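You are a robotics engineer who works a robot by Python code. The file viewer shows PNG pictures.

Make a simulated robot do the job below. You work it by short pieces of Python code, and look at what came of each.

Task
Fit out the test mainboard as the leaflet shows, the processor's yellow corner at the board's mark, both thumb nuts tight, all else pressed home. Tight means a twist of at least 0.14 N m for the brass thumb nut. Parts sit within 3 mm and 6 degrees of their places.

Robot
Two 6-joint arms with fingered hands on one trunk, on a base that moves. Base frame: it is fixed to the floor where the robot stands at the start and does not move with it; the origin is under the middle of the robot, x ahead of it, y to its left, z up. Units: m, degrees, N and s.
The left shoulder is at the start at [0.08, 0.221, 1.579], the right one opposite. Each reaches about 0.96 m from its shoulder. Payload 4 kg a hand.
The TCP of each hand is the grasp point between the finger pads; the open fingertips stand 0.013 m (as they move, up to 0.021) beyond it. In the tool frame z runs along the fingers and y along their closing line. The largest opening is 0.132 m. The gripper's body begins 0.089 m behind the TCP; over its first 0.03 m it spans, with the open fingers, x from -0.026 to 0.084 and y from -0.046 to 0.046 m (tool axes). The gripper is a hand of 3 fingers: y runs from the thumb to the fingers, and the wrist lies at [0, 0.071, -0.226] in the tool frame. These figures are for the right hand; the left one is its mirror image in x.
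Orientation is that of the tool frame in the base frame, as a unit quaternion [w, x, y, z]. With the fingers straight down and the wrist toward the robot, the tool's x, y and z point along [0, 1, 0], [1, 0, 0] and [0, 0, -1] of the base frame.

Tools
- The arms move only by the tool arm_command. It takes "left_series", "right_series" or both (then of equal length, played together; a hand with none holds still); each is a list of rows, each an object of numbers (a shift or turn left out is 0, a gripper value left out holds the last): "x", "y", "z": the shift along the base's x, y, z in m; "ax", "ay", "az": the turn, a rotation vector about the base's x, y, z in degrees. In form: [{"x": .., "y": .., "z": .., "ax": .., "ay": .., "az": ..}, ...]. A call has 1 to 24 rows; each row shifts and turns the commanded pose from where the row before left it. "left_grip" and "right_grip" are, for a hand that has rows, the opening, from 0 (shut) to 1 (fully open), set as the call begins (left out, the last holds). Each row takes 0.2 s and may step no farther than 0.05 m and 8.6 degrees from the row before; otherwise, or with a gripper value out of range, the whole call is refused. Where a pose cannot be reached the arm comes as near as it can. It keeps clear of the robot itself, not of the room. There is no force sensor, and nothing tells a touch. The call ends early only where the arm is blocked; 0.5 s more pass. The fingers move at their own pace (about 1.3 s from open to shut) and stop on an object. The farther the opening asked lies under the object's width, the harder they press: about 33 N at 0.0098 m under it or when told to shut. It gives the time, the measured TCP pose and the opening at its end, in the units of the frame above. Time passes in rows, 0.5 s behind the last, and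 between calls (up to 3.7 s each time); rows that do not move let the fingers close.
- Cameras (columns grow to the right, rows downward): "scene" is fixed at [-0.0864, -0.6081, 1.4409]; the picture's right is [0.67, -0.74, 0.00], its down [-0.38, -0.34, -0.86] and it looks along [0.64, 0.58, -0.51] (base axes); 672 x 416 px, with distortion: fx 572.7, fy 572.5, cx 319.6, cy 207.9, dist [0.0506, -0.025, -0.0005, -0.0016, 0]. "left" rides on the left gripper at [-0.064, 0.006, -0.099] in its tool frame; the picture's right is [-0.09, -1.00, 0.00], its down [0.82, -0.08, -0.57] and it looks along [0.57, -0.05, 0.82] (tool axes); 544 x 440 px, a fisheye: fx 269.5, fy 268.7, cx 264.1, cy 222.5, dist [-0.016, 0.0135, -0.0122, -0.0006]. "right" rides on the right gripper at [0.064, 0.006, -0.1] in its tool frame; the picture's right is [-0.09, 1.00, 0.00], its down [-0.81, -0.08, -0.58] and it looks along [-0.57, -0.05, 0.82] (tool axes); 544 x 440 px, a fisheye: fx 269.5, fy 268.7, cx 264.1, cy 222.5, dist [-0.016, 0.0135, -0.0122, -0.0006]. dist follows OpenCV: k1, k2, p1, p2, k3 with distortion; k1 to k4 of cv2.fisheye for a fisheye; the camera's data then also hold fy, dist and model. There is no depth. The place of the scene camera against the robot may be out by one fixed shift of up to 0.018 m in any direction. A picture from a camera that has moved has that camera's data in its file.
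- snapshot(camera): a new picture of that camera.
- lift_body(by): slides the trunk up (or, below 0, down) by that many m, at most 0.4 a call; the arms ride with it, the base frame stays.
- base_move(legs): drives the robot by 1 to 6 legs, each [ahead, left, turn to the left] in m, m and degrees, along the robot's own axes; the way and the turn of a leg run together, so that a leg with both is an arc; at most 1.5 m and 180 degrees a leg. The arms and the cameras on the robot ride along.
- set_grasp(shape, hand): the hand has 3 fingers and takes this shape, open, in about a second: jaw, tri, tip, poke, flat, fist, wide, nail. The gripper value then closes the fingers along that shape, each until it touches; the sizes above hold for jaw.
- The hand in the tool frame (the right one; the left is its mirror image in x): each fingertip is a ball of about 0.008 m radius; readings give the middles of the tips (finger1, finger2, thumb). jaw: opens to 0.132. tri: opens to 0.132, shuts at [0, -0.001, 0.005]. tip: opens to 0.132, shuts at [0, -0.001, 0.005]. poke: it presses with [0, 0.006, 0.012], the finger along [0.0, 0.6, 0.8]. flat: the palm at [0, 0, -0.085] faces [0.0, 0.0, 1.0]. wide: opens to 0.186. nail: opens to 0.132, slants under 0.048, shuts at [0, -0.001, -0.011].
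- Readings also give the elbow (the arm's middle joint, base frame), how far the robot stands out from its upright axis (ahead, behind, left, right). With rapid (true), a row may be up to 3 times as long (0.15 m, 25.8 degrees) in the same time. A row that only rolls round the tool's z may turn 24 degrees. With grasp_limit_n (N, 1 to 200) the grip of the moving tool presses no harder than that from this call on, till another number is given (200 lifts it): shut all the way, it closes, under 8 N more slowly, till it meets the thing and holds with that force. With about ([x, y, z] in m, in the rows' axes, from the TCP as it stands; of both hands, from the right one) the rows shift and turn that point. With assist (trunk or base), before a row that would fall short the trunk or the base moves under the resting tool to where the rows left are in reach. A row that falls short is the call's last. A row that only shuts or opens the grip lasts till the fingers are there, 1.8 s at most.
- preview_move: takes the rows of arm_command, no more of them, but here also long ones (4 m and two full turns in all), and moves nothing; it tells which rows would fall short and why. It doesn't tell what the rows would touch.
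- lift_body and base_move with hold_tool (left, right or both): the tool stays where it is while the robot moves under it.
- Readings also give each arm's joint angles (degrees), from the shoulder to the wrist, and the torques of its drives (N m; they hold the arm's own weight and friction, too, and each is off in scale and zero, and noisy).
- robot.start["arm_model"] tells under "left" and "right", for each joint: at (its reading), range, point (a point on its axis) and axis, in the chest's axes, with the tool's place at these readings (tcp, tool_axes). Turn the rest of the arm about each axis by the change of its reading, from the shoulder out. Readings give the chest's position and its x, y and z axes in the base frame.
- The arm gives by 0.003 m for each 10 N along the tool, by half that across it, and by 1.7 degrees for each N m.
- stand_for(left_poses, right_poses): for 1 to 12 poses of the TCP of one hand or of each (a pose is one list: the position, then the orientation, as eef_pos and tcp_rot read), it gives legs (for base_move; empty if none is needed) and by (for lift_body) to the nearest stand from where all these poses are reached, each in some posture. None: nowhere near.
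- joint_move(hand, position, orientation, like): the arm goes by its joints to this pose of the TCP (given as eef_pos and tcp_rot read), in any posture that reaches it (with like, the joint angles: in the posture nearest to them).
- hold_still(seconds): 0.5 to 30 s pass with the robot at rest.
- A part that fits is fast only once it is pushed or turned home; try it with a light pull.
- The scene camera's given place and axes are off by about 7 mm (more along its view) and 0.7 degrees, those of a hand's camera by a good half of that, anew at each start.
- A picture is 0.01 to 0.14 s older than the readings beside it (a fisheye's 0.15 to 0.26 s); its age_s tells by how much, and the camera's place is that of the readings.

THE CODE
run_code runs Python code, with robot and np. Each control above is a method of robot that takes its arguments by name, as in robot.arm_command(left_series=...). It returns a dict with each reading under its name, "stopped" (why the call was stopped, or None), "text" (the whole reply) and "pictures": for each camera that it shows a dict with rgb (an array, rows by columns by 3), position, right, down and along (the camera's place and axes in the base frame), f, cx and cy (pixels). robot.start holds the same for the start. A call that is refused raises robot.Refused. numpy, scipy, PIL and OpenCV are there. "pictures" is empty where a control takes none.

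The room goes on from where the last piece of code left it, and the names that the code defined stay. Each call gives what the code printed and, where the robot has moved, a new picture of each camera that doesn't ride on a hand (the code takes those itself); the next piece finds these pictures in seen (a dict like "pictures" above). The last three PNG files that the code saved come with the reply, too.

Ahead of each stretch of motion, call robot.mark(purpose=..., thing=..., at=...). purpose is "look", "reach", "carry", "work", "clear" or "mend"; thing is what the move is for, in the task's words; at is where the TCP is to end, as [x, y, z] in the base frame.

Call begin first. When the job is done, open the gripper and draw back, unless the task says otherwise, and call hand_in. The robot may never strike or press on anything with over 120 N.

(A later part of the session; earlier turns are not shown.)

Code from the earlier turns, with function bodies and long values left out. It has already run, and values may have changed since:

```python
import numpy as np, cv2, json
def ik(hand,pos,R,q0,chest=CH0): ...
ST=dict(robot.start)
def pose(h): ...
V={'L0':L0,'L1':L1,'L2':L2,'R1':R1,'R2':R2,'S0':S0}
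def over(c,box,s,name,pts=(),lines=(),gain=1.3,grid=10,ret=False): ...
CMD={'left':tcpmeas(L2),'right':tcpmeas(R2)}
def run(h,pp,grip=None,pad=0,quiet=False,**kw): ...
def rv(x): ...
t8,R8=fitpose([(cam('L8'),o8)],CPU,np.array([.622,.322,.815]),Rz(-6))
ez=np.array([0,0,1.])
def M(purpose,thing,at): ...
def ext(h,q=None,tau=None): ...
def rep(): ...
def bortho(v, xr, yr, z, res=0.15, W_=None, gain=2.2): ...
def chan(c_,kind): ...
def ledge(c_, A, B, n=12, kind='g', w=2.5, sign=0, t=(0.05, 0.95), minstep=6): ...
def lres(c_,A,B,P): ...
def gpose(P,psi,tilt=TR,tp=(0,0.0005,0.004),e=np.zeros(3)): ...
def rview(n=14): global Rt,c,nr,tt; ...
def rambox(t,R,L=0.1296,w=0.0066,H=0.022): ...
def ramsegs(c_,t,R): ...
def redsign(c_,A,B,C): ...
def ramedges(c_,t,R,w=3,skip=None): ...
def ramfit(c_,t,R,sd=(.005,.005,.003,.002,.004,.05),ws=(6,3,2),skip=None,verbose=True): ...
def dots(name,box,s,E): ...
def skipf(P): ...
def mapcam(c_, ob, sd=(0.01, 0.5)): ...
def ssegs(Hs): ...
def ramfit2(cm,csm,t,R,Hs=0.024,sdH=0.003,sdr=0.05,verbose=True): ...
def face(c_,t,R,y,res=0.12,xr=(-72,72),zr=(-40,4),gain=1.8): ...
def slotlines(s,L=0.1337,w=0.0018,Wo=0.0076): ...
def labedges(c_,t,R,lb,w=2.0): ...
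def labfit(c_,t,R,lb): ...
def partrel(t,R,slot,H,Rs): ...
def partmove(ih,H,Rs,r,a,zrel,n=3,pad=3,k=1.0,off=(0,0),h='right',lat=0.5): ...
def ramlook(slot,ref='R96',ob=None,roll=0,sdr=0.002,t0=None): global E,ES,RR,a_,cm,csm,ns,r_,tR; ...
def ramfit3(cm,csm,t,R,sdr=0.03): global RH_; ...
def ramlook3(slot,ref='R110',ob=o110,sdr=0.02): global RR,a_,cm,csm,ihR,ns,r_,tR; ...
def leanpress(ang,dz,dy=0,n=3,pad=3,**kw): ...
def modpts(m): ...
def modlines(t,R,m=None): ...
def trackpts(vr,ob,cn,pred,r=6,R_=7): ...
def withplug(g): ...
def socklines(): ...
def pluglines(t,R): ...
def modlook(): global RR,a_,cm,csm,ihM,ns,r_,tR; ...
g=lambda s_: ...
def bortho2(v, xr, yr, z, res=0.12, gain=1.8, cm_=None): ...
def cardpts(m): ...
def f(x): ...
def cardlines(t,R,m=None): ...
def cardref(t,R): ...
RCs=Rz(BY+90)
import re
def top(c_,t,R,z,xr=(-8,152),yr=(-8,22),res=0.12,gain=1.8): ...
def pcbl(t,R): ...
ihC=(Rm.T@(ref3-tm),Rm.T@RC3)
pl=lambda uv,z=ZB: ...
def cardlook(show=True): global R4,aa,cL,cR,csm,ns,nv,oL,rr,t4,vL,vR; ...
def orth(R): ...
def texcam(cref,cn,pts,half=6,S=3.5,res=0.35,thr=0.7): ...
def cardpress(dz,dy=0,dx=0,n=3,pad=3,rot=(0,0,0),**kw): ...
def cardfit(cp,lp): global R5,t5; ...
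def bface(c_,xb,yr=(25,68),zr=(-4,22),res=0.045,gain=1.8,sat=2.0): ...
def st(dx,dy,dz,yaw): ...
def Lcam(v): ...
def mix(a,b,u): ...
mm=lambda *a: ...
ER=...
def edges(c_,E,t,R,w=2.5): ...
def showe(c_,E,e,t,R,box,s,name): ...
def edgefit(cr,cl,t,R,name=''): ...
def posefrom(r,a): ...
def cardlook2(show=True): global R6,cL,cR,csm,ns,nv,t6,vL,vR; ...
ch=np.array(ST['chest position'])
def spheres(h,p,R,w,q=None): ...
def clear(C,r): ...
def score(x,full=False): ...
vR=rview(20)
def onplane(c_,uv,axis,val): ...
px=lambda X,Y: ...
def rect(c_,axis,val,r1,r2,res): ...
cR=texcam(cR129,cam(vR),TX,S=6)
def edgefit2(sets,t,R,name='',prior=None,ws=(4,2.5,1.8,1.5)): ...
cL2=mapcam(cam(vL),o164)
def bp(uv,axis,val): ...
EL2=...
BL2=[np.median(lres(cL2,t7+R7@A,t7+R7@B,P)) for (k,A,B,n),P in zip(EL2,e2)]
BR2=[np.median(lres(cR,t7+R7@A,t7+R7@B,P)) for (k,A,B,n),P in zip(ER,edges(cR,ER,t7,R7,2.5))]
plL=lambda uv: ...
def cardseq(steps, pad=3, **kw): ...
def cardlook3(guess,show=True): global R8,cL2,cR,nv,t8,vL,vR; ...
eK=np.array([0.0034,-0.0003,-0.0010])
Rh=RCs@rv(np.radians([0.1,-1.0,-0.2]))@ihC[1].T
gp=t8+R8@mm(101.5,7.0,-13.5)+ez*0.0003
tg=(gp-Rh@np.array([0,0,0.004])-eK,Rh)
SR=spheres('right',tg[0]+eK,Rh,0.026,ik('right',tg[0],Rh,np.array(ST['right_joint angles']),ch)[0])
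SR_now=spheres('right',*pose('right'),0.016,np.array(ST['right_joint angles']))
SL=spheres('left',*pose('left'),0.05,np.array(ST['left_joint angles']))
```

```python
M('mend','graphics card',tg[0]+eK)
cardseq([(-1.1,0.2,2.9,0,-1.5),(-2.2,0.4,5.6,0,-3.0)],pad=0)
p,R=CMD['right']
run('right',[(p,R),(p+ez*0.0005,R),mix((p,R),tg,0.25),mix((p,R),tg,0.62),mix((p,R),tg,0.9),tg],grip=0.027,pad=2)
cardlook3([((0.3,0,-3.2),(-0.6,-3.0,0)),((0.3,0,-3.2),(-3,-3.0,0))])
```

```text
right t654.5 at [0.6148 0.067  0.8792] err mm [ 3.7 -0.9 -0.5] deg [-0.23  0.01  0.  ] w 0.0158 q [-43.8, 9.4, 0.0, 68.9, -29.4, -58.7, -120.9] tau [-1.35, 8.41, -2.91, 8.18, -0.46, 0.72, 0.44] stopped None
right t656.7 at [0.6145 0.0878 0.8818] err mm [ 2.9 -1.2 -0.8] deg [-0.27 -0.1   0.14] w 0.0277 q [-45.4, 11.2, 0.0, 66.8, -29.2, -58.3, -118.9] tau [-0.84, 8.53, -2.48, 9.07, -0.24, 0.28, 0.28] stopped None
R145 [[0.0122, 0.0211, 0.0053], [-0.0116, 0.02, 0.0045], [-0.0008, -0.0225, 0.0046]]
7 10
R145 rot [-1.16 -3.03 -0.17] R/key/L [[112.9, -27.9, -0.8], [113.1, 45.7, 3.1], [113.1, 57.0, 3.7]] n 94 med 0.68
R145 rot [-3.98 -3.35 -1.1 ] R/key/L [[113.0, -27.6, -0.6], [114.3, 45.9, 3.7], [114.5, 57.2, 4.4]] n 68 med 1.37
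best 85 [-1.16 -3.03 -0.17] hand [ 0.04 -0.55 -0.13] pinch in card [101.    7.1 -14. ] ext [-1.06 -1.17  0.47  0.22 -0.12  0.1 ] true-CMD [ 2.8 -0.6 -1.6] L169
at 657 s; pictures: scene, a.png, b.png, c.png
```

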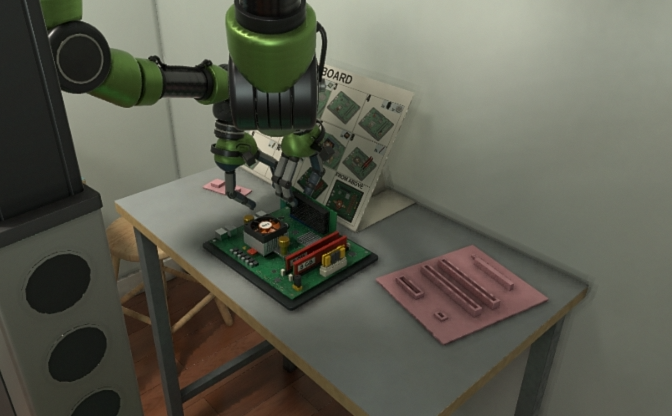

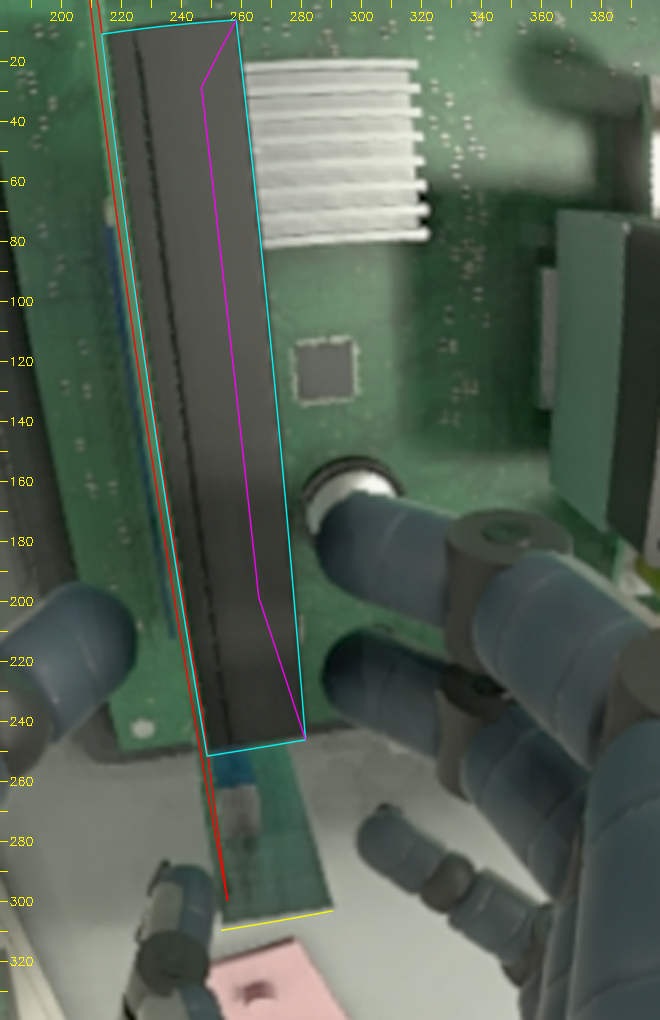

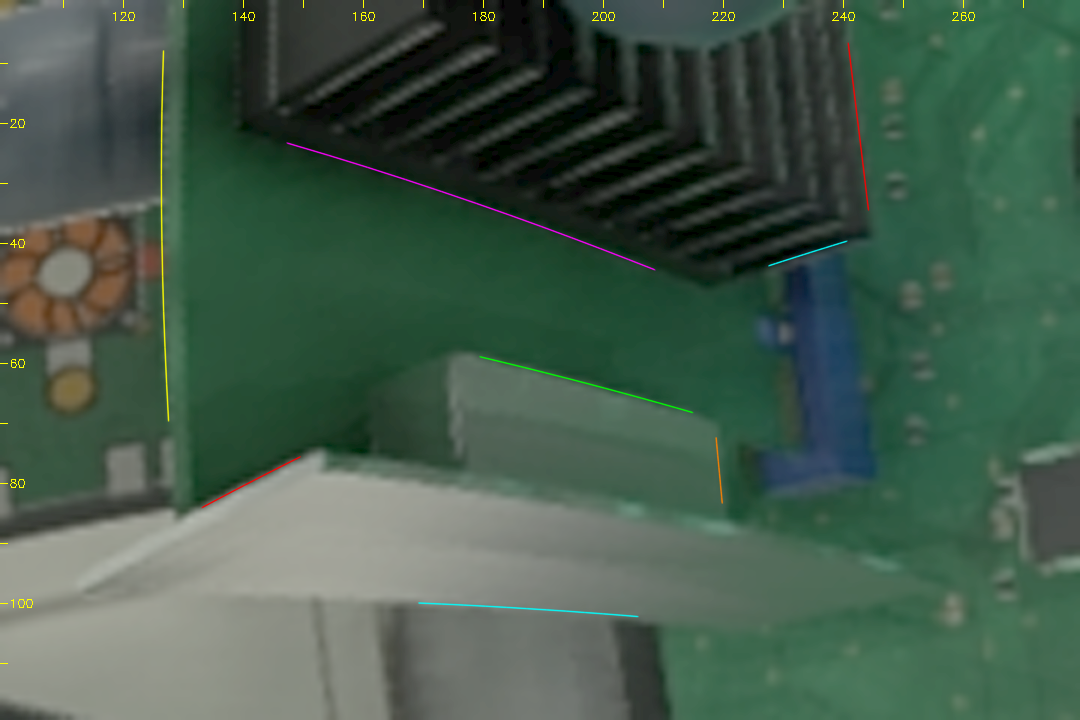

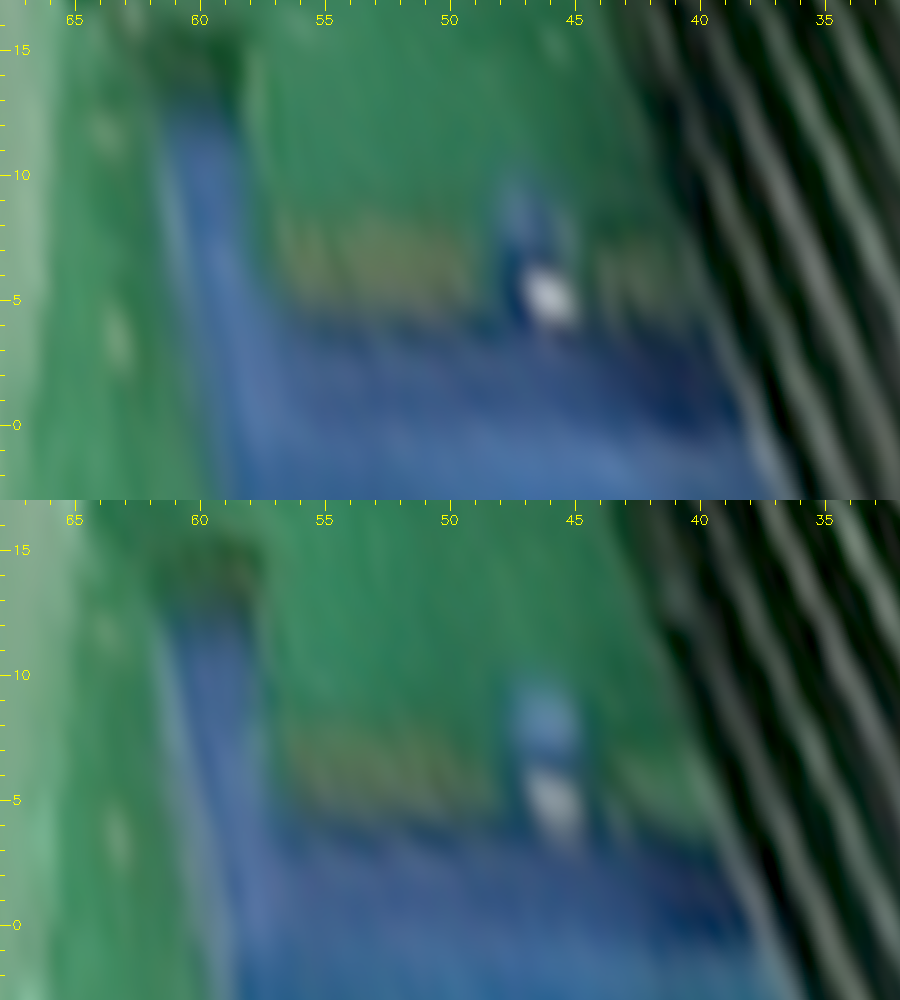

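```python
M('work','graphics card',pose('right')[0]-ez*0.003)
p,R=CMD['right'];q1=(p+RCs@mm(0.3,-1.0,0.4),R)
run('right',[(p,R),mix((p,R),q1,0.6),q1],grip=0.0,pad=2,grasp_limit_n=36)
cardseq([(0,-0.1,-2.2,0,0.4),(0.1,-0.3,-4.6,0,0.8),(0.3,-0.5,-7.0,0,1.2),(0.6,-0.7,-9.4,0,1.6)])
cardlook3([((0.3,0,-3.4),(-0.6,-3.0,0)),((0.0,0,-4.6),(-0.6,-1.5,0)),((0,0,-5.7),(-0.6,0,0))])
```

```text
right t659.0 at [0.6164 0.0874 0.8798] err mm [ 3.8 -1.9 -3.2] deg [-0.26  0.06  0.14] w 0.0148 q [-45.2, 11.4, 0.0, 66.4, -29.2, -58.1, -119.0] tau [-0.79, 11.16, -2.31, 10.68, -0.51, 0.38, 0.3] stopped None
right t660.5 at [0.6184 0.0882 0.8783] err mm [ 5.  -1.7  4.7] deg [0.11 0.06 0.05] w 0.0159 q [-45.4, 12.7, 0.0, 64.3, -30.0, -58.2, -118.6] tau [-1.38, 7.62, -2.18, 5.08, 0.33, 2.02, 0.84] stopped None
R146 [[0.0125, 0.0136, 0.0047], [-0.0117, 0.0139, 0.0038], [-0.0006, -0.0131, 0.0021]]
5 10
R146 rot [-1.03 -2.91 -1.18] R/key/L [[112.9, -27.9, -0.3], [114.4, 45.7, 3.5], [114.6, 57.0, 4.1]] n 76 med 1.2
R146 rot [ 0.23 -2.68 -0.35] R/key/L [[111.9, -27.0, -1.4], [112.4, 46.6, 2.1], [112.4, 57.9, 2.6]] n 57 med 0.93
R146 rot [ 0.23 -2.68 -0.35] R/key/L [[111.9, -27.0, -1.4], [112.4, 46.6, 2.1], [112.4, 57.9, 2.6]] n 57 med 0.9
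best 43 [-1.03 -2.91 -1.18] hand [ 0.14  0.46 -0.17] pinch in card [101.    5.5 -16.6] ext [  6.51   6.58 -19.2    0.03   0.04   0.2 ] true-CMD [ 3.8 -1.3  5.2] L170
at 661 s; pictures: scene, a.png, b.png, c.png
```

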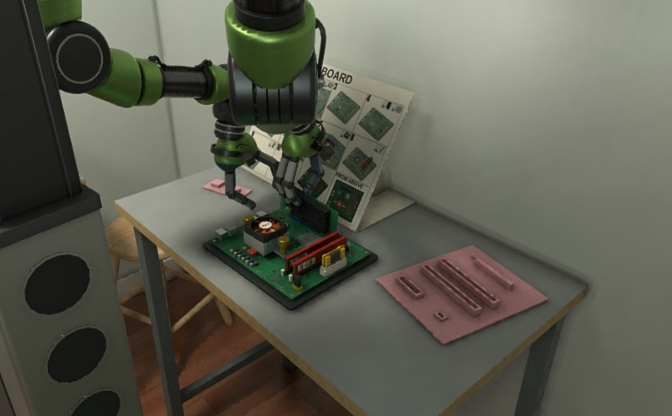

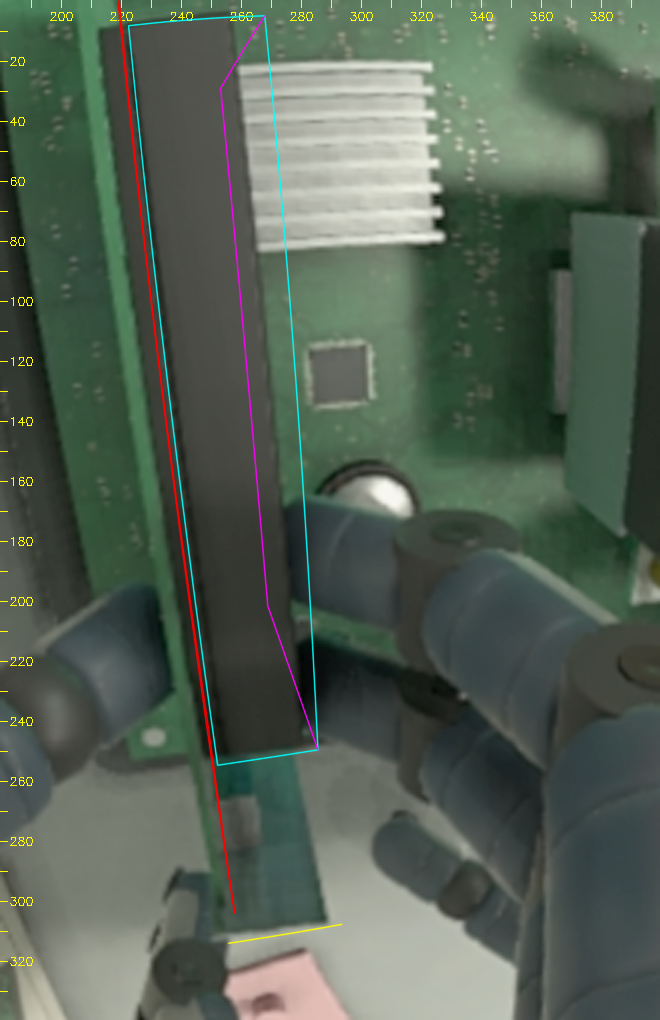

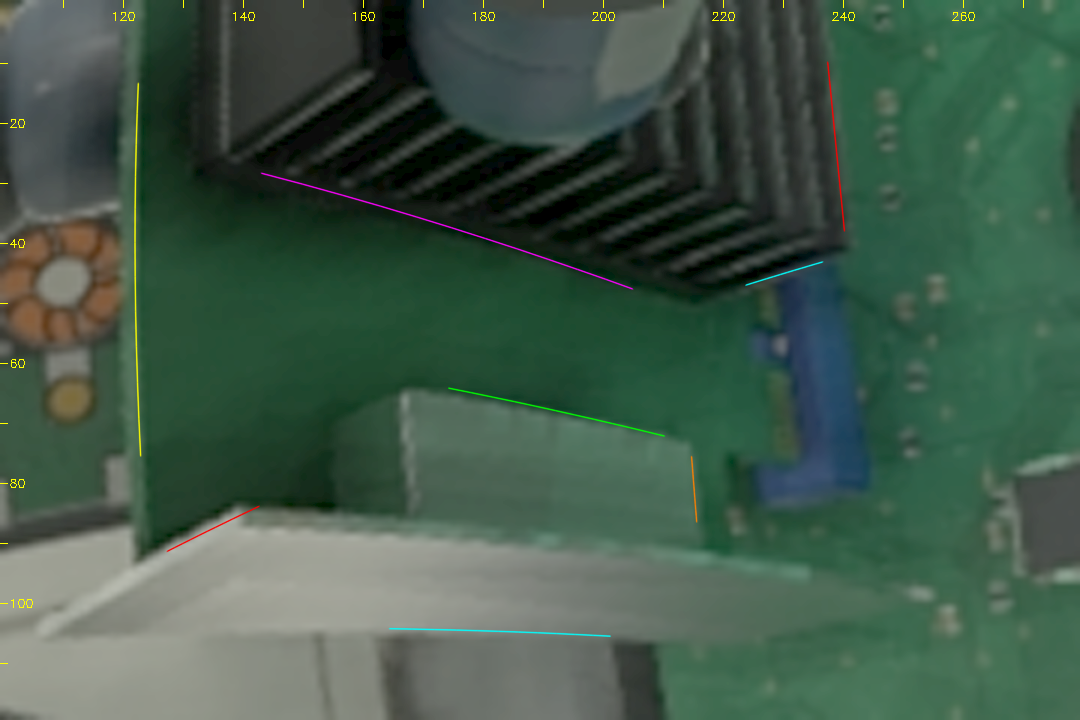

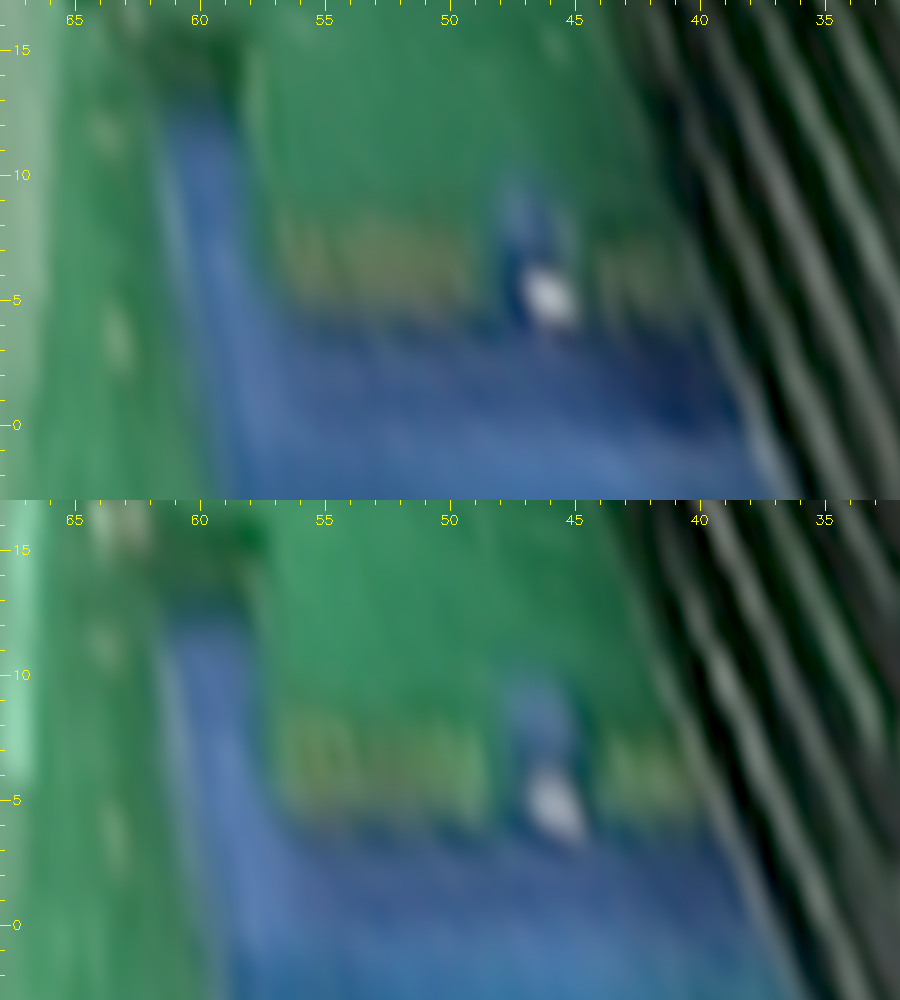

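```python
sets=[(cR,ER,BR2),(cL2,EL2,BL2)]
for a in[(2.2,-2.2,-0.3),(3,-2.5,-0.3)]:
    t8,R8=edgefit2(sets,*posefrom((0.3,0,-2.8),a),vR)
tm,Rm=cR['tcp'];print((R8.T@(tm+Rm@[0,0,.004]-t8)*1e3).round(1))
over(cR,(180,0,400,340),3,'a.png',gain=1.5,lines=cardlines(t8,R8))
over(cL2,(100,0,280,120),6,'b.png',gain=1.8,lines=[[t8+R8@A,t8+R8@B] for _,A,B,n in EL2])
for v in sorted([k for k in V if re.match(r'R1[0-4]\d$',k)]):
    st_=V[v].get('st')
    if st_ and 'right_joint torques' in st_: print(v,np.round(st_['right_eef_pos'],4),st_['right_width'],ext('right',st_['right_joint angles'],st_['right_joint torques'])[0],None if V[v].get('cmd') is None else ((np.array(st_['right_eef_pos'])-V[v]['cmd'][0])*1e3).round(1))
```

```text
R146 rot [ 1.81 -2.96 -0.31] R/key/L [[113.0, -27.9, -1.0], [113.4, 45.7, 2.8], [113.5, 57.0, 3.4]] n 99 med 0.74
R146 rot [ 1.82 -2.96 -0.31] R/key/L [[113.0, -27.9, -1.0], [113.4, 45.7, 2.8], [113.5, 57.0, 3.4]] n 99 med 0.75
[101.2   7.4 -16.3]
R100 [ 0.5402 -0.0194  0.8455] 0.0068 [  4.79   1.47 -23.85  -0.19   0.41   0.05] [4.4 0.4 7. ]
R101 [ 0.54   -0.0212  0.8473] 0.0043 [-0.08 -0.25 -5.52 -0.06  0.16 -0.04] [ 4.3 -0.2  2.8]
R102 [ 0.5396 -0.0236  0.8449] 0.0053 [ 2.080e+00  5.600e-01 -2.231e+01 -3.000e-01  4.200e-01  1.000e-02] [ 4.3 -0.7  7.5]
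R103 [ 0.54   -0.0231  0.8419] 0.0073 [ 5.290e+00 -5.600e-01 -3.031e+01 -5.500e-01  6.300e-01 -1.000e-02] [5.1 2.4 9. ]
R104 [ 0.5389 -0.023   0.8455] 0.004 [-2.46  1.57  2.61 -0.06  0.04 -0.09] [ 3.7 -0.8 -0.9]
R105 [ 0.6721 -0.2611  0.8568] 0.0175 [-0.29 -0.64 -1.2   0.07  0.04  0.02] [ 4.2 -0.4 -1.3]
R106 [ 0.672  -0.2626  0.8395] 0.0175 [ 0.24 -0.22 -1.99  0.05  0.01  0.07] [ 3.3 -0.3  0.8]
R107 [ 0.6726 -0.2626  0.837 ] 0.002 [-1.99  0.82  0.45 -0.04  0.16  0.01] [ 3.7 -0.2 -0.3]
R108 [ 0.6735 -0.2638  0.842 ] 0.014 [-0.21  0.14 -0.33 -0.01 -0.1   0.06] [ 3.9 -1.4  0.4]
R109 [ 0.6745 -0.2637  0.8409] 0.002 [-4.    0.14  2.85  0.22 -0.05  0.04] [ 5.6 -1.  -0.2]
R110 [ 0.5381 -0.0421  0.8655] 0.0023 [-1.22 -0.09  1.87  0.04 -0.15 -0.03] [ 3.2 -2.2 -1.4]
R111 [ 0.5382 -0.0389  0.859 ] 0.0023 [-0.46 -0.3  -0.19 -0.07  0.02 -0.06] [ 2.9  0.3 -1.7]
R112 [ 0.5396 -0.0394  0.8562] 0.0027 [ 5.070e+00  5.200e-01 -2.063e+01 -1.600e-01  3.400e-01  2.000e-02] [4.4 0.7 6. ]
R113 [ 0.5399 -0.044   0.8532] 0.0036 [ 2.900e+00  4.420e+00 -2.036e+01 -1.500e-01  1.300e-01 -1.000e-02] [ 4.8 -2.5  5.1]
R114 [ 0.5395 -0.0426  0.8482] 0.0046 [  3.83   3.76 -19.75   0.04   0.51   0.06] [ 4.5 -0.6  4.7]
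R115 [ 0.5387 -0.043   0.8494] 0.0056 [  6.36   3.15 -25.77  -0.14   0.56   0.15] [3.8 0.2 8.9]
R116 [ 0.5379 -0.0448  0.8507] 0.0027 [-1.03  1.43  1.83  0.17  0.26 -0.01] [ 2.9 -1.9 -1.3]
R117 [ 0.5968 -0.1936  0.8619] 0.0264 [-0.37 -0.39 -0.43  0.04 -0.    0.08] [ 3.4 -0.6 -1. ]
R118 [ 0.5979 -0.1941  0.8419] 0.0098 [-1.25  0.42  2.04 -0.03  0.02  0.03] [ 3.8 -1.4 -0.8]
R119 [ 0.5407 -0.0677  0.8732] 0.0098 [-0.32 -0.59  1.16  0.2   0.03 -0.04] [ 4.   0.1 -0.7]
R120 [ 0.5408 -0.0699  0.867 ] 0.0098 [-0.39  1.3  -1.37 -0.22 -0.04 -0.01] [ 4.2 -0.5 -0.8]
R121 [ 0.5407 -0.0685  0.8621] 0.0098 [-0.22  0.06 -1.99  0.05  0.05  0.04] [ 4.3  0.2 -0.2]
R122 [ 0.5409 -0.0673  0.8564] 0.0109 [  2.02   4.05 -19.39  -0.3    0.37  -0.04] [4.5 1.4 5.1]
R123 [ 0.54  -0.07   0.853] 0.0123 [ 3.170e+00  4.060e+00 -2.614e+01 -1.700e-01  4.500e-01  1.000e-02] [3.7 0.5 7.7]
R124 [ 0.5413 -0.0708  0.8507] 0.0131 [ 4.17e+00  3.38e+00 -2.97e+01 -1.90e-01  5.50e-01 -1.00e-02] [5.1 0.7 8.4]
R125 [ 0.5409 -0.07    0.8537] 0.0096 [-1.71 -0.49  1.83  0.01  0.25 -0.11] [ 4.6  0.  -2.1]
R126 [ 0.7359 -0.28    0.8955] 0.037 [-1.41  0.59  0.73 -0.1  -0.21 -0.07] [ 2.8  0.2 -2.4]
R127 [ 0.7394 -0.2754  0.8683] 0.0301 [ 0.05 -0.13 -1.57 -0.03 -0.12  0.05] [ 3.2 -2.3 -0.1]
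R128 [ 0.7391 -0.2751  0.8671] 0.0135 [-2.   -0.12  3.17 -0.01 -0.28  0.07] [ 2.9 -2.  -1.3]
R129 [0.6156 0.07   0.8966] 0.0136 [ 0.81 -0.3   0.31  0.08  0.04  0.06] [ 5.1 -1.4 -0.1]
R130 [0.6147 0.0695 0.8867] 0.0137 [-2.14 -1.01  3.8   0.21 -0.31  0.03] [ 3.5 -0.5 -0.7]
R131 [0.6133 0.071  0.8848] 0.0139 [-1.17 -1.01  0.22  0.16 -0.11  0.02] [2.8 0.1 0.4]
R132 [0.6133 0.071  0.8848] 0.0139 [-1.17 -1.01  0.22  0.16 -0.11  0.02] [2.8 0.1 0.4]
R133 [0.6142 0.0695 0.8802] 0.0141 [-0.68  1.88 -3.82  0.   -0.09  0.06] [ 3.7 -1.4 -0.7]
R134 [0.6135 0.0691 0.8834] 0.0141 [-1.2  -0.83  1.68  0.16 -0.03  0.09] [ 3.1 -0.2 -1.5]
R135 [0.6155 0.0683 0.8816] 0.0145 [-0.03  0.65 -4.93 -0.05  0.1   0.11] [ 4.7 -0.4  1.2]
R136 [0.6143 0.0675 0.8797] 0.0148 [  1.92   6.48 -13.67   0.22   0.14   0.22] [ 2.9 -2.7  3.5]
R137 [0.6145 0.0665 0.883 ] 0.0139 [-2.93 -3.76  6.54 -0.04 -0.27 -0.16] [ 3.9  0.1 -0.9]
R138 [0.6127 0.0677 0.8804] 0.014 [-1.66 -1.28 -5.56 -0.14  0.13 -0.06] [2.3 0.8 1.7]
R139 [0.6148 0.0676 0.8777] 0.016 [  6.08  11.23 -25.31  -0.03   0.5    0.24] [ 3.6 -3.3  5.8]
R140 [0.6146 0.067  0.8803] 0.0157 [ 1.37  3.33 -5.98  0.06 -0.03  0.07] [ 3.8 -2.4  1.6]
R141 [0.614  0.0668 0.8834] 0.0151 [-0.28 -1.11  2.4   0.13 -0.1   0.02] [ 3.4 -0.9 -1.3]
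R142 [0.6137 0.0688 0.8822] 0.0151 [ 0.83  0.21 -2.58 -0.01 -0.06  0.1 ] [ 2.9 -0.7 -0.2]
R143 [0.6145 0.0684 0.8818] 0.0152 [ 2.51  0.37 -7.49  0.14 -0.    0.03] [ 3.5 -1.4  2.9]
R144 [0.6156 0.0678 0.879 ] 0.016 [  6.3    6.98 -19.15   0.26   0.17   0.18] [ 3.9 -2.4  4.9]
R145 [0.6145 0.0878 0.8818] 0.0277 [-1.06 -1.17  0.47  0.22 -0.12  0.1 ] [ 2.9 -1.2 -0.8]
R146 [0.6184 0.0882 0.8783] 0.0159 [  6.51   6.58 -19.2    0.03   0.04   0.2 ] [ 5.  -1.7  4.7]
at 661 s; pictures: a.png, b.png
```

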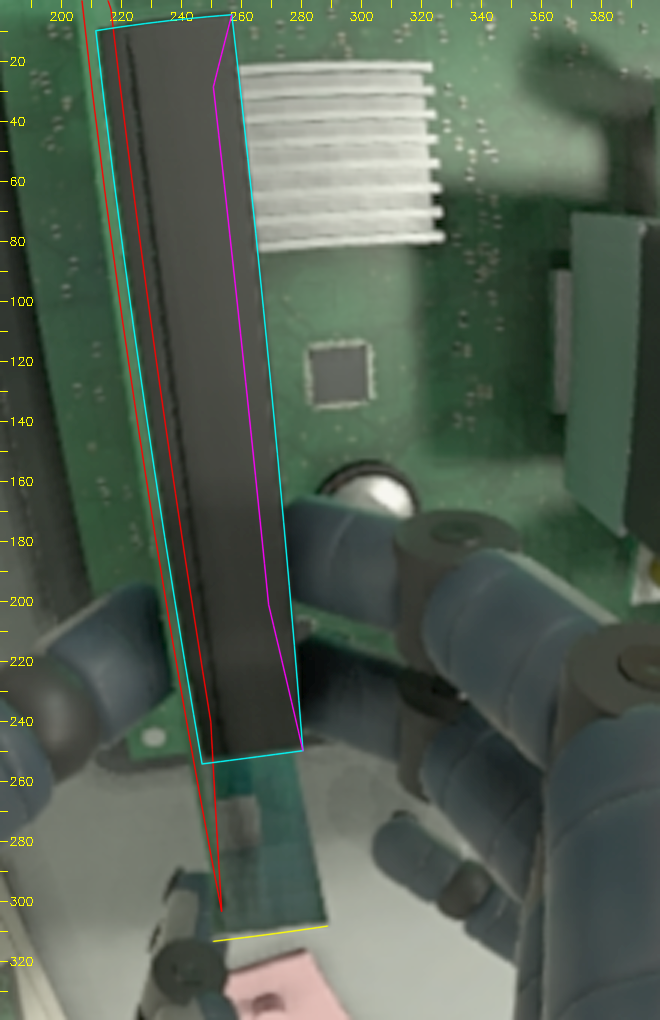

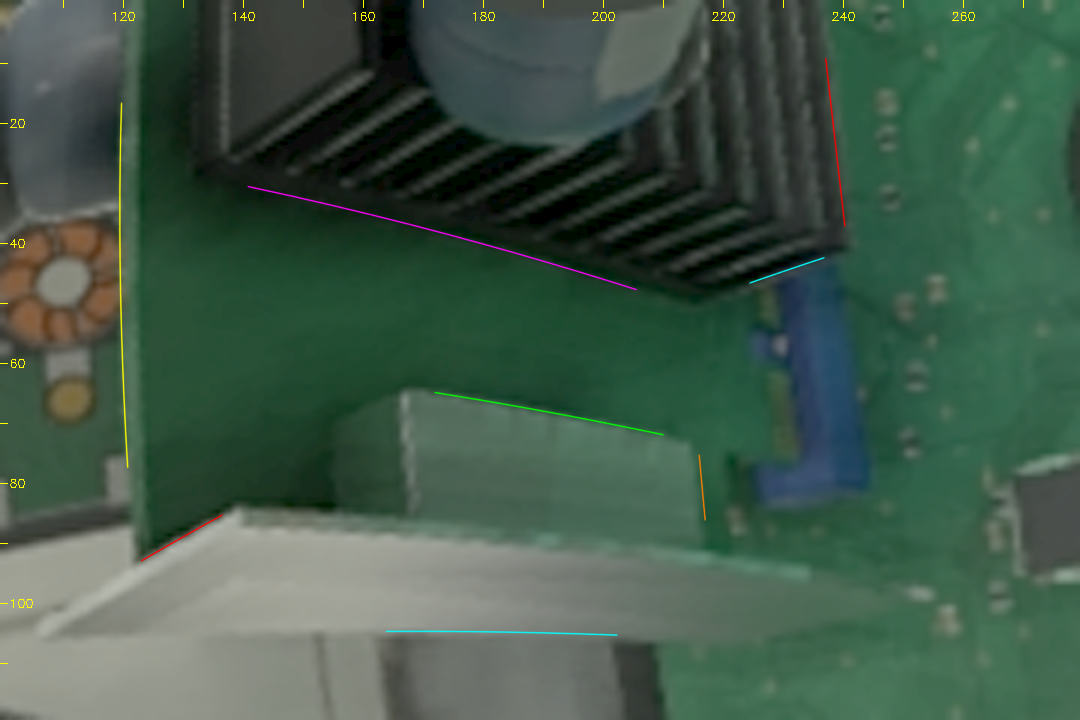

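```python
M('work','graphics card',pose('right')[0]-ez*0.003)
cardseq([(0,0.9,-1.2,0,0.2),(0,1.6,-3.0,0,0.4),(0,1.6,-5.0,0,0.6)])
cardlook3([((0.3,0,-3.4),(0,-3.0,0)),((0.3,0,-3.4),(1.5,-3.0,0)),((0.0,0,-4.6),(0,-1.5,0)),((0,0,-5.7),(0,0,0))])
```

```text
right t661.8 at [0.616  0.0879 0.8797] err mm [ 4.2 -2.2 11.1] deg [0.15 0.13 0.16] w 0.0178 q [-45.8, 13.1, 0.0, 63.3, -30.6, -58.5, -118.2] tau [-1.74, 6.32, -2.44, 2.87, 1.31, 2.67, 1.22] stopped None
R147 [[0.0121, 0.0155, 0.0048], [-0.0114, 0.0156, 0.0038], [0.0006, -0.0122, 0.001]]
7 10
R147 rot [-0.38 -3.08 -0.23] R/key/L [[113.0, -27.9, -1.1], [113.3, 45.7, 2.9], [113.3, 57.0, 3.5]] n 99 med 0.57
R147 rot [ 0.33 -3.02  0.54] R/key/L [[113.5, -27.8, -1.2], [112.9, 45.8, 2.7], [112.8, 57.1, 3.3]] n 82 med 0.9
R147 rot [-0.38 -3.08 -0.23] R/key/L [[113.0, -27.9, -1.1], [113.3, 45.7, 2.9], [113.3, 57.0, 3.5]] n 99 med 0.57
R147 rot [-0.38 -3.08 -0.23] R/key/L [[113.0, -27.9, -1.1], [113.3, 45.7, 2.9], [113.3, 57.0, 3.5]] n 99 med 0.57
best 84 [-0.38 -3.08 -0.23] hand [ 0.11  1.07 -0.14] pinch in card [101.3   6.5 -17.3] ext [  8.25  10.12 -28.38   0.13   0.37   0.2 ] true-CMD [ 4.2 -1.3  8.9] L171
at 662 s; pictures: scene, a.png, b.png, c.png
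```

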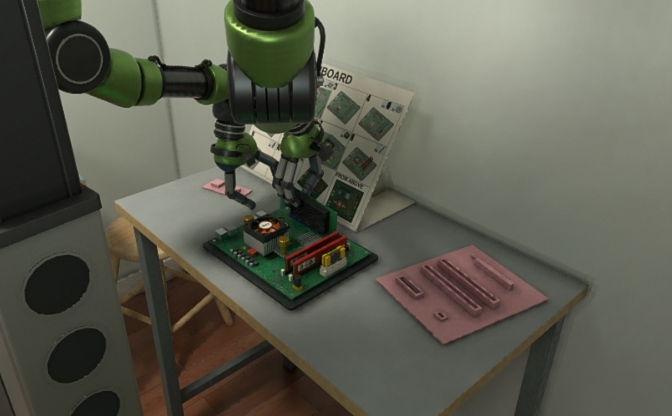

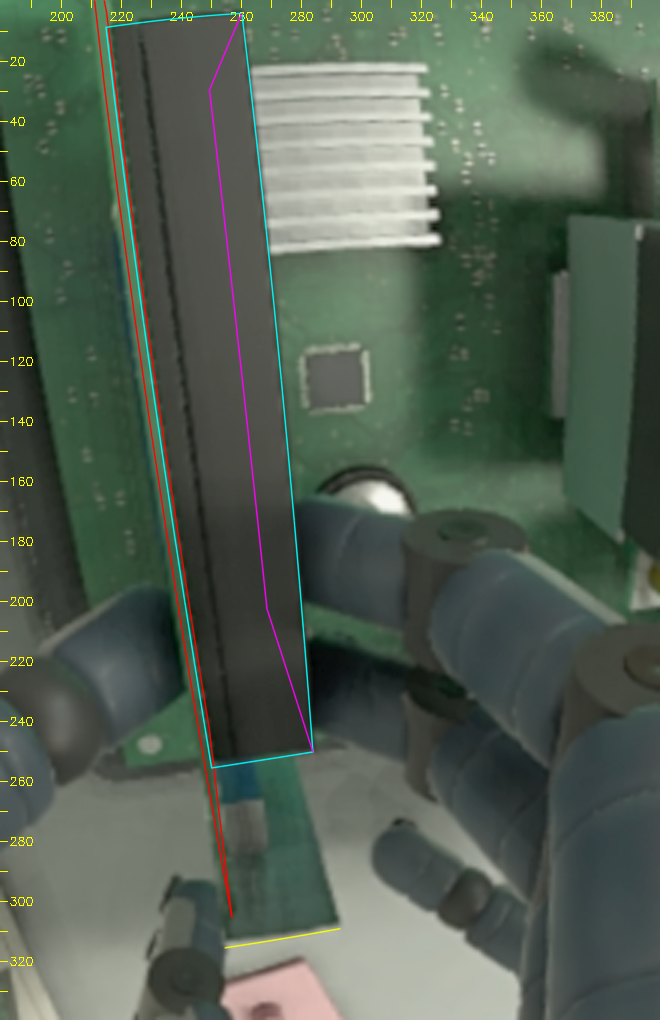

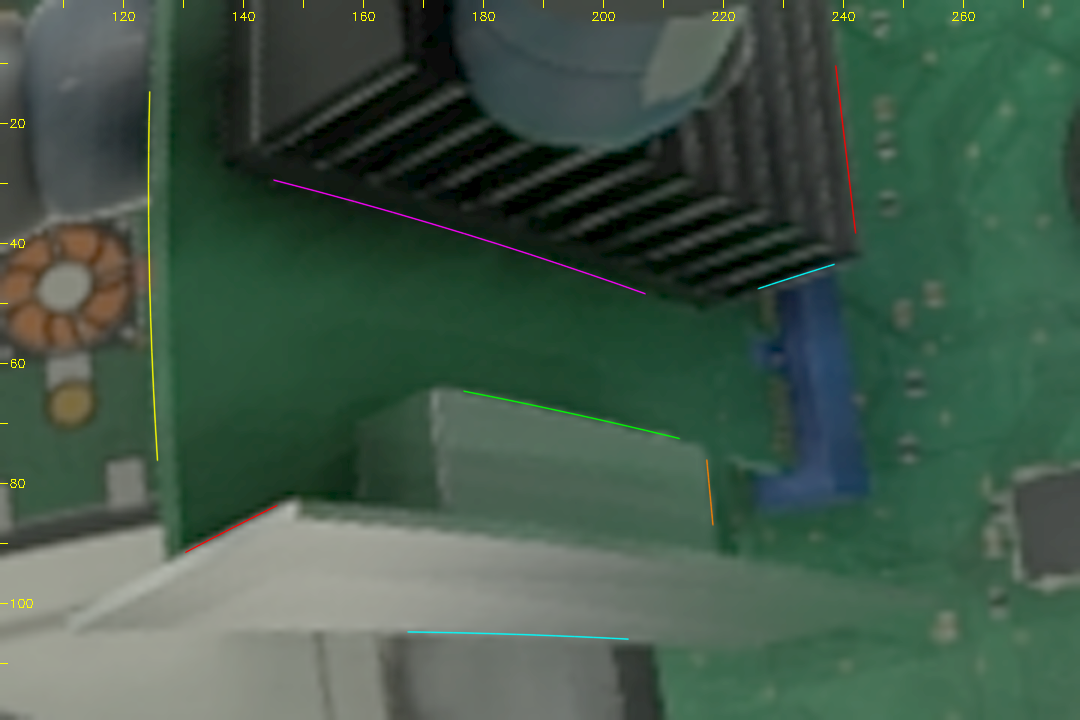

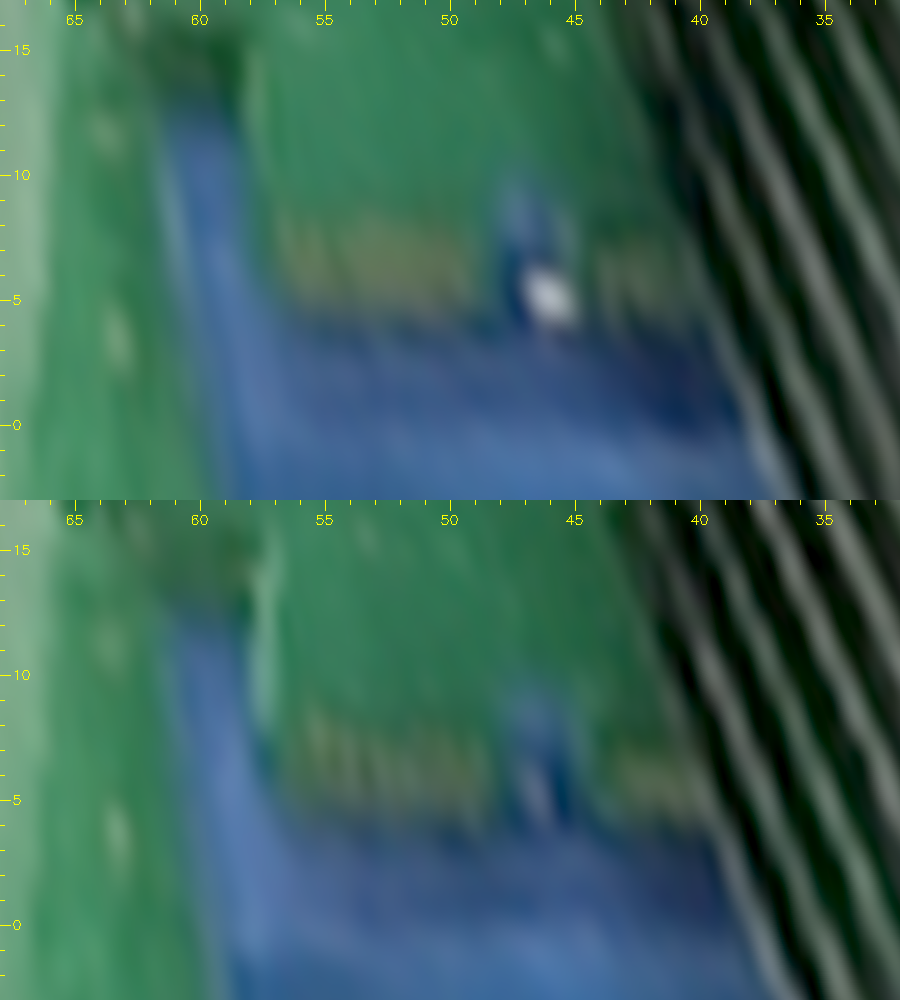

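```python
M('mend','graphics card',pose('right')[0]+ez*0.005)
cardseq([(-0.4,0,5,0,0),(-0.8,0,10.5,0,0.3),(-0.1,0,13,0,1.2),(1.0,0,15.3,0,2.0)])
cardlook3([((-0.5,0,1.1),(0,0.3,0)),((0,0,0.3),(0,-1.5,0)),((0.3,0,-0.6),(0,-3,0))])
```

```text
right t664.2 at [0.615  0.0903 0.8822] err mm [ 3.1 -0.9 -1.7] deg [-0.12  0.22  0.13] w 0.0169 q [-46.8, 13.8, 0.0, 63.5, -31.5, -61.3, -118.3] tau [-0.52, 9.48, -2.21, 9.14, -0.53, 0.31, 0.33] stopped None
R148 [[0.0112, 0.0142, 0.0048], [-0.0119, 0.014, 0.0042], [-0.0008, -0.0131, 0.0026]]
8 10
R148 rot [-0.53 -1.96 -0.1 ] R/key/L [[112.9, -26.5, 4.2], [113.0, 47.2, 6.7], [113.0, 58.5, 7.1]] n 95 med 0.69
R148 rot [-0.53 -1.96 -0.1 ] R/key/L [[112.9, -26.5, 4.2], [113.0, 47.2, 6.7], [113.0, 58.5, 7.1]] n 95 med 0.69
R148 rot [-0.53 -1.96 -0.1 ] R/key/L [[112.9, -26.5, 4.2], [113.0, 47.2, 6.7], [113.0, 58.5, 7.1]] n 95 med 0.68
best 79 [-0.53 -1.96 -0.1 ] hand [ 0.25  3.3  -0.23] pinch in card [101.    7.1 -15.8] ext [ 0.18 -1.07 -0.08  0.19 -0.16  0.05] true-CMD [ 3.4 -0.1 -0.6] L172
at 664 s; pictures: scene, a.png, b.png, c.png
```

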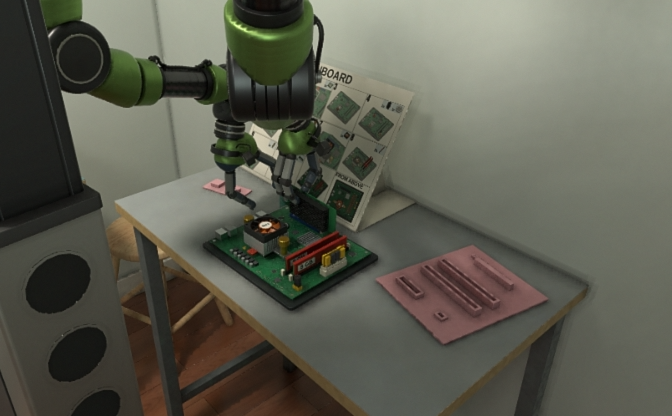

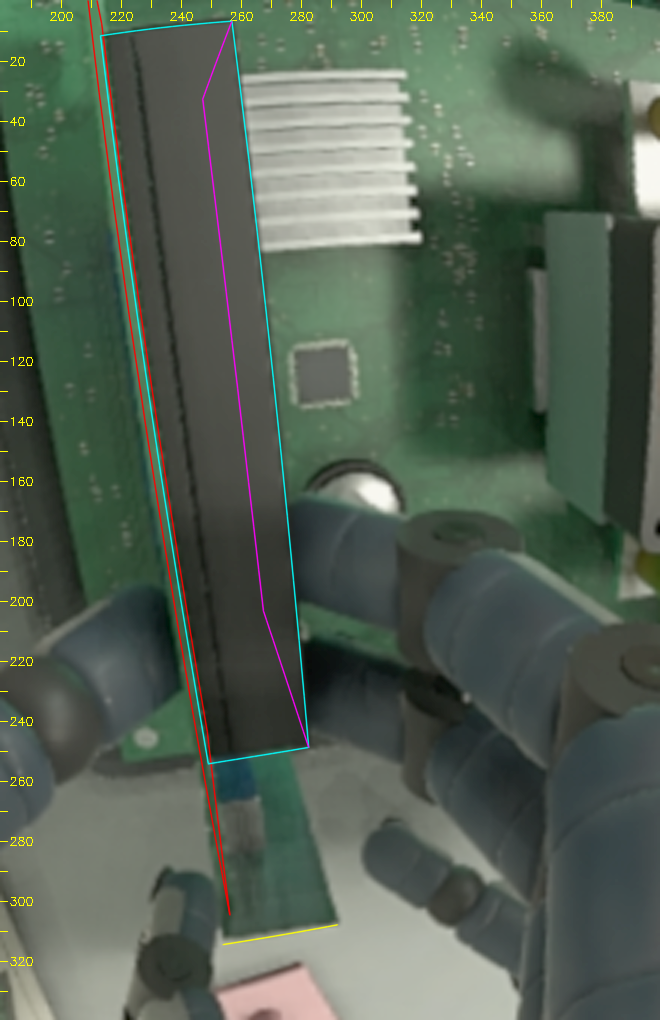

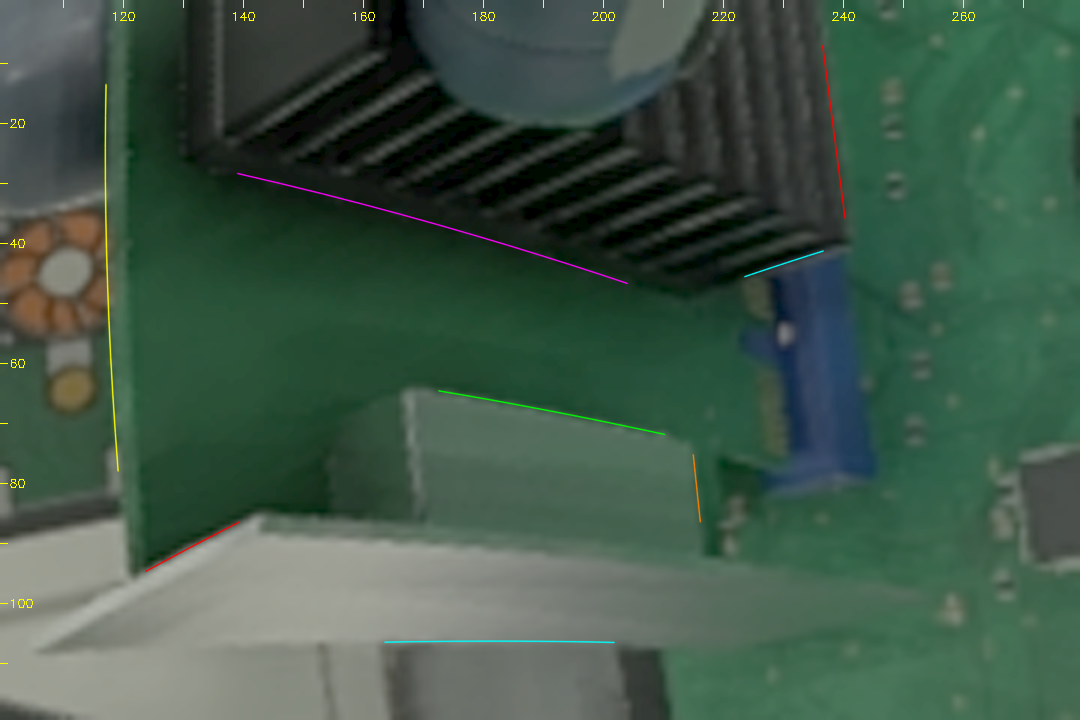

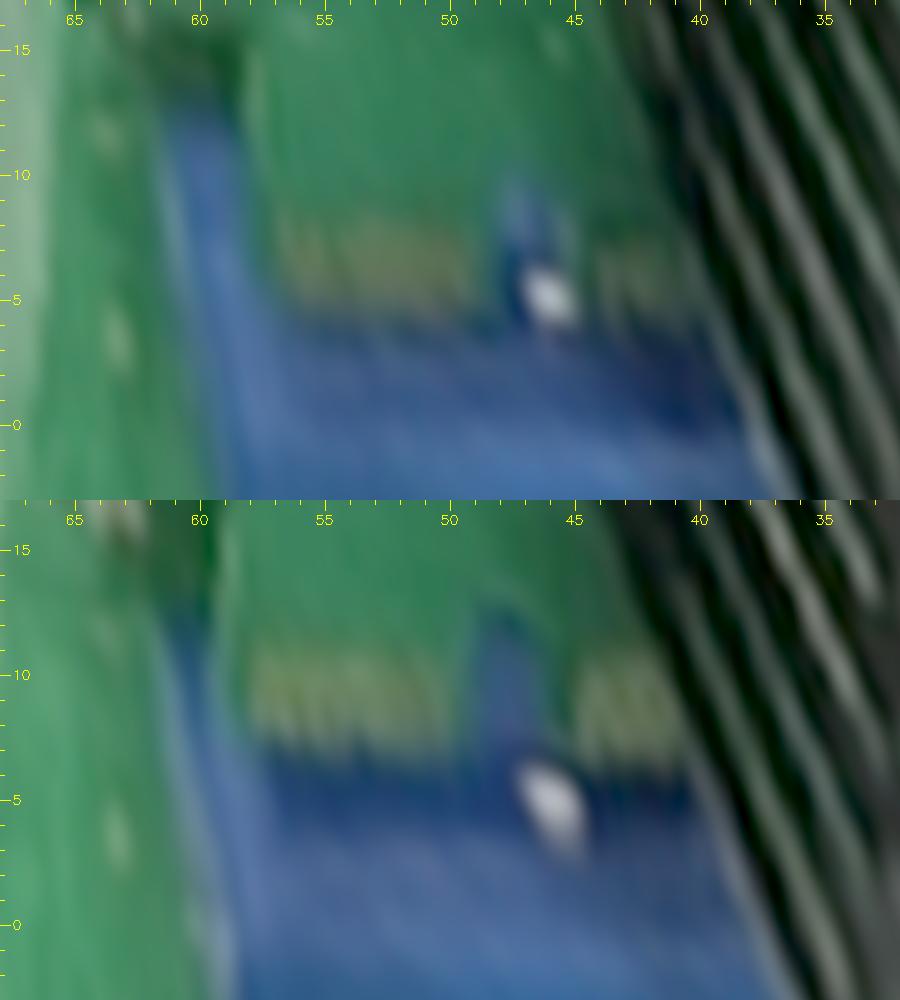

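```python
M('carry','graphics card',pose('right')[0]-ez*0.001)
cardseq([(-0.1,0,0.1,0,1.0),(-0.3,0,0,0,2.1),(-0.3,0,-0.5,0,2.9)])
cardlook3([((-0.7,0,1.1),(-0.5,0.8,0)),((0,0,1),(-0.5,0,0))])
```

```text
right t665.4 at [0.6157 0.0903 0.882 ] err mm [ 3.9 -0.8 -1.4] deg [ 0.33 -0.06  0.11] w 0.0169 q [-47.6, 15.4, 0.0, 60.8, -33.3, -62.8, -117.8] tau [0.1, 9.17, -1.78, 8.16, -0.85, -0.31, 0.11] stopped None
R149 [[0.0112, 0.0142, 0.0048], [-0.0119, 0.014, 0.0042], [-0.0008, -0.0131, 0.0026]]
8 10
R149 rot [-0.51 -1.09 -0.14] R/key/L [[113.0, -27.5, 3.6], [113.1, 46.2, 5.0], [113.2, 57.5, 5.3]] n 89 med 0.52
R149 rot [-0.51 -1.09 -0.14] R/key/L [[113.0, -27.5, 3.6], [113.1, 46.2, 5.0], [113.2, 57.5, 5.3]] n 89 med 0.53
best 73 [-0.51 -1.09 -0.14] hand [ 0.17  5.95 -0.21] pinch in card [101.    7.  -15.9] ext [ 0.04 -2.96  0.22  0.07 -0.09  0.01] true-CMD [ 3.6  0.  -1.7] L173
at 665 s; pictures: scene, a.png, b.png, c.png
```

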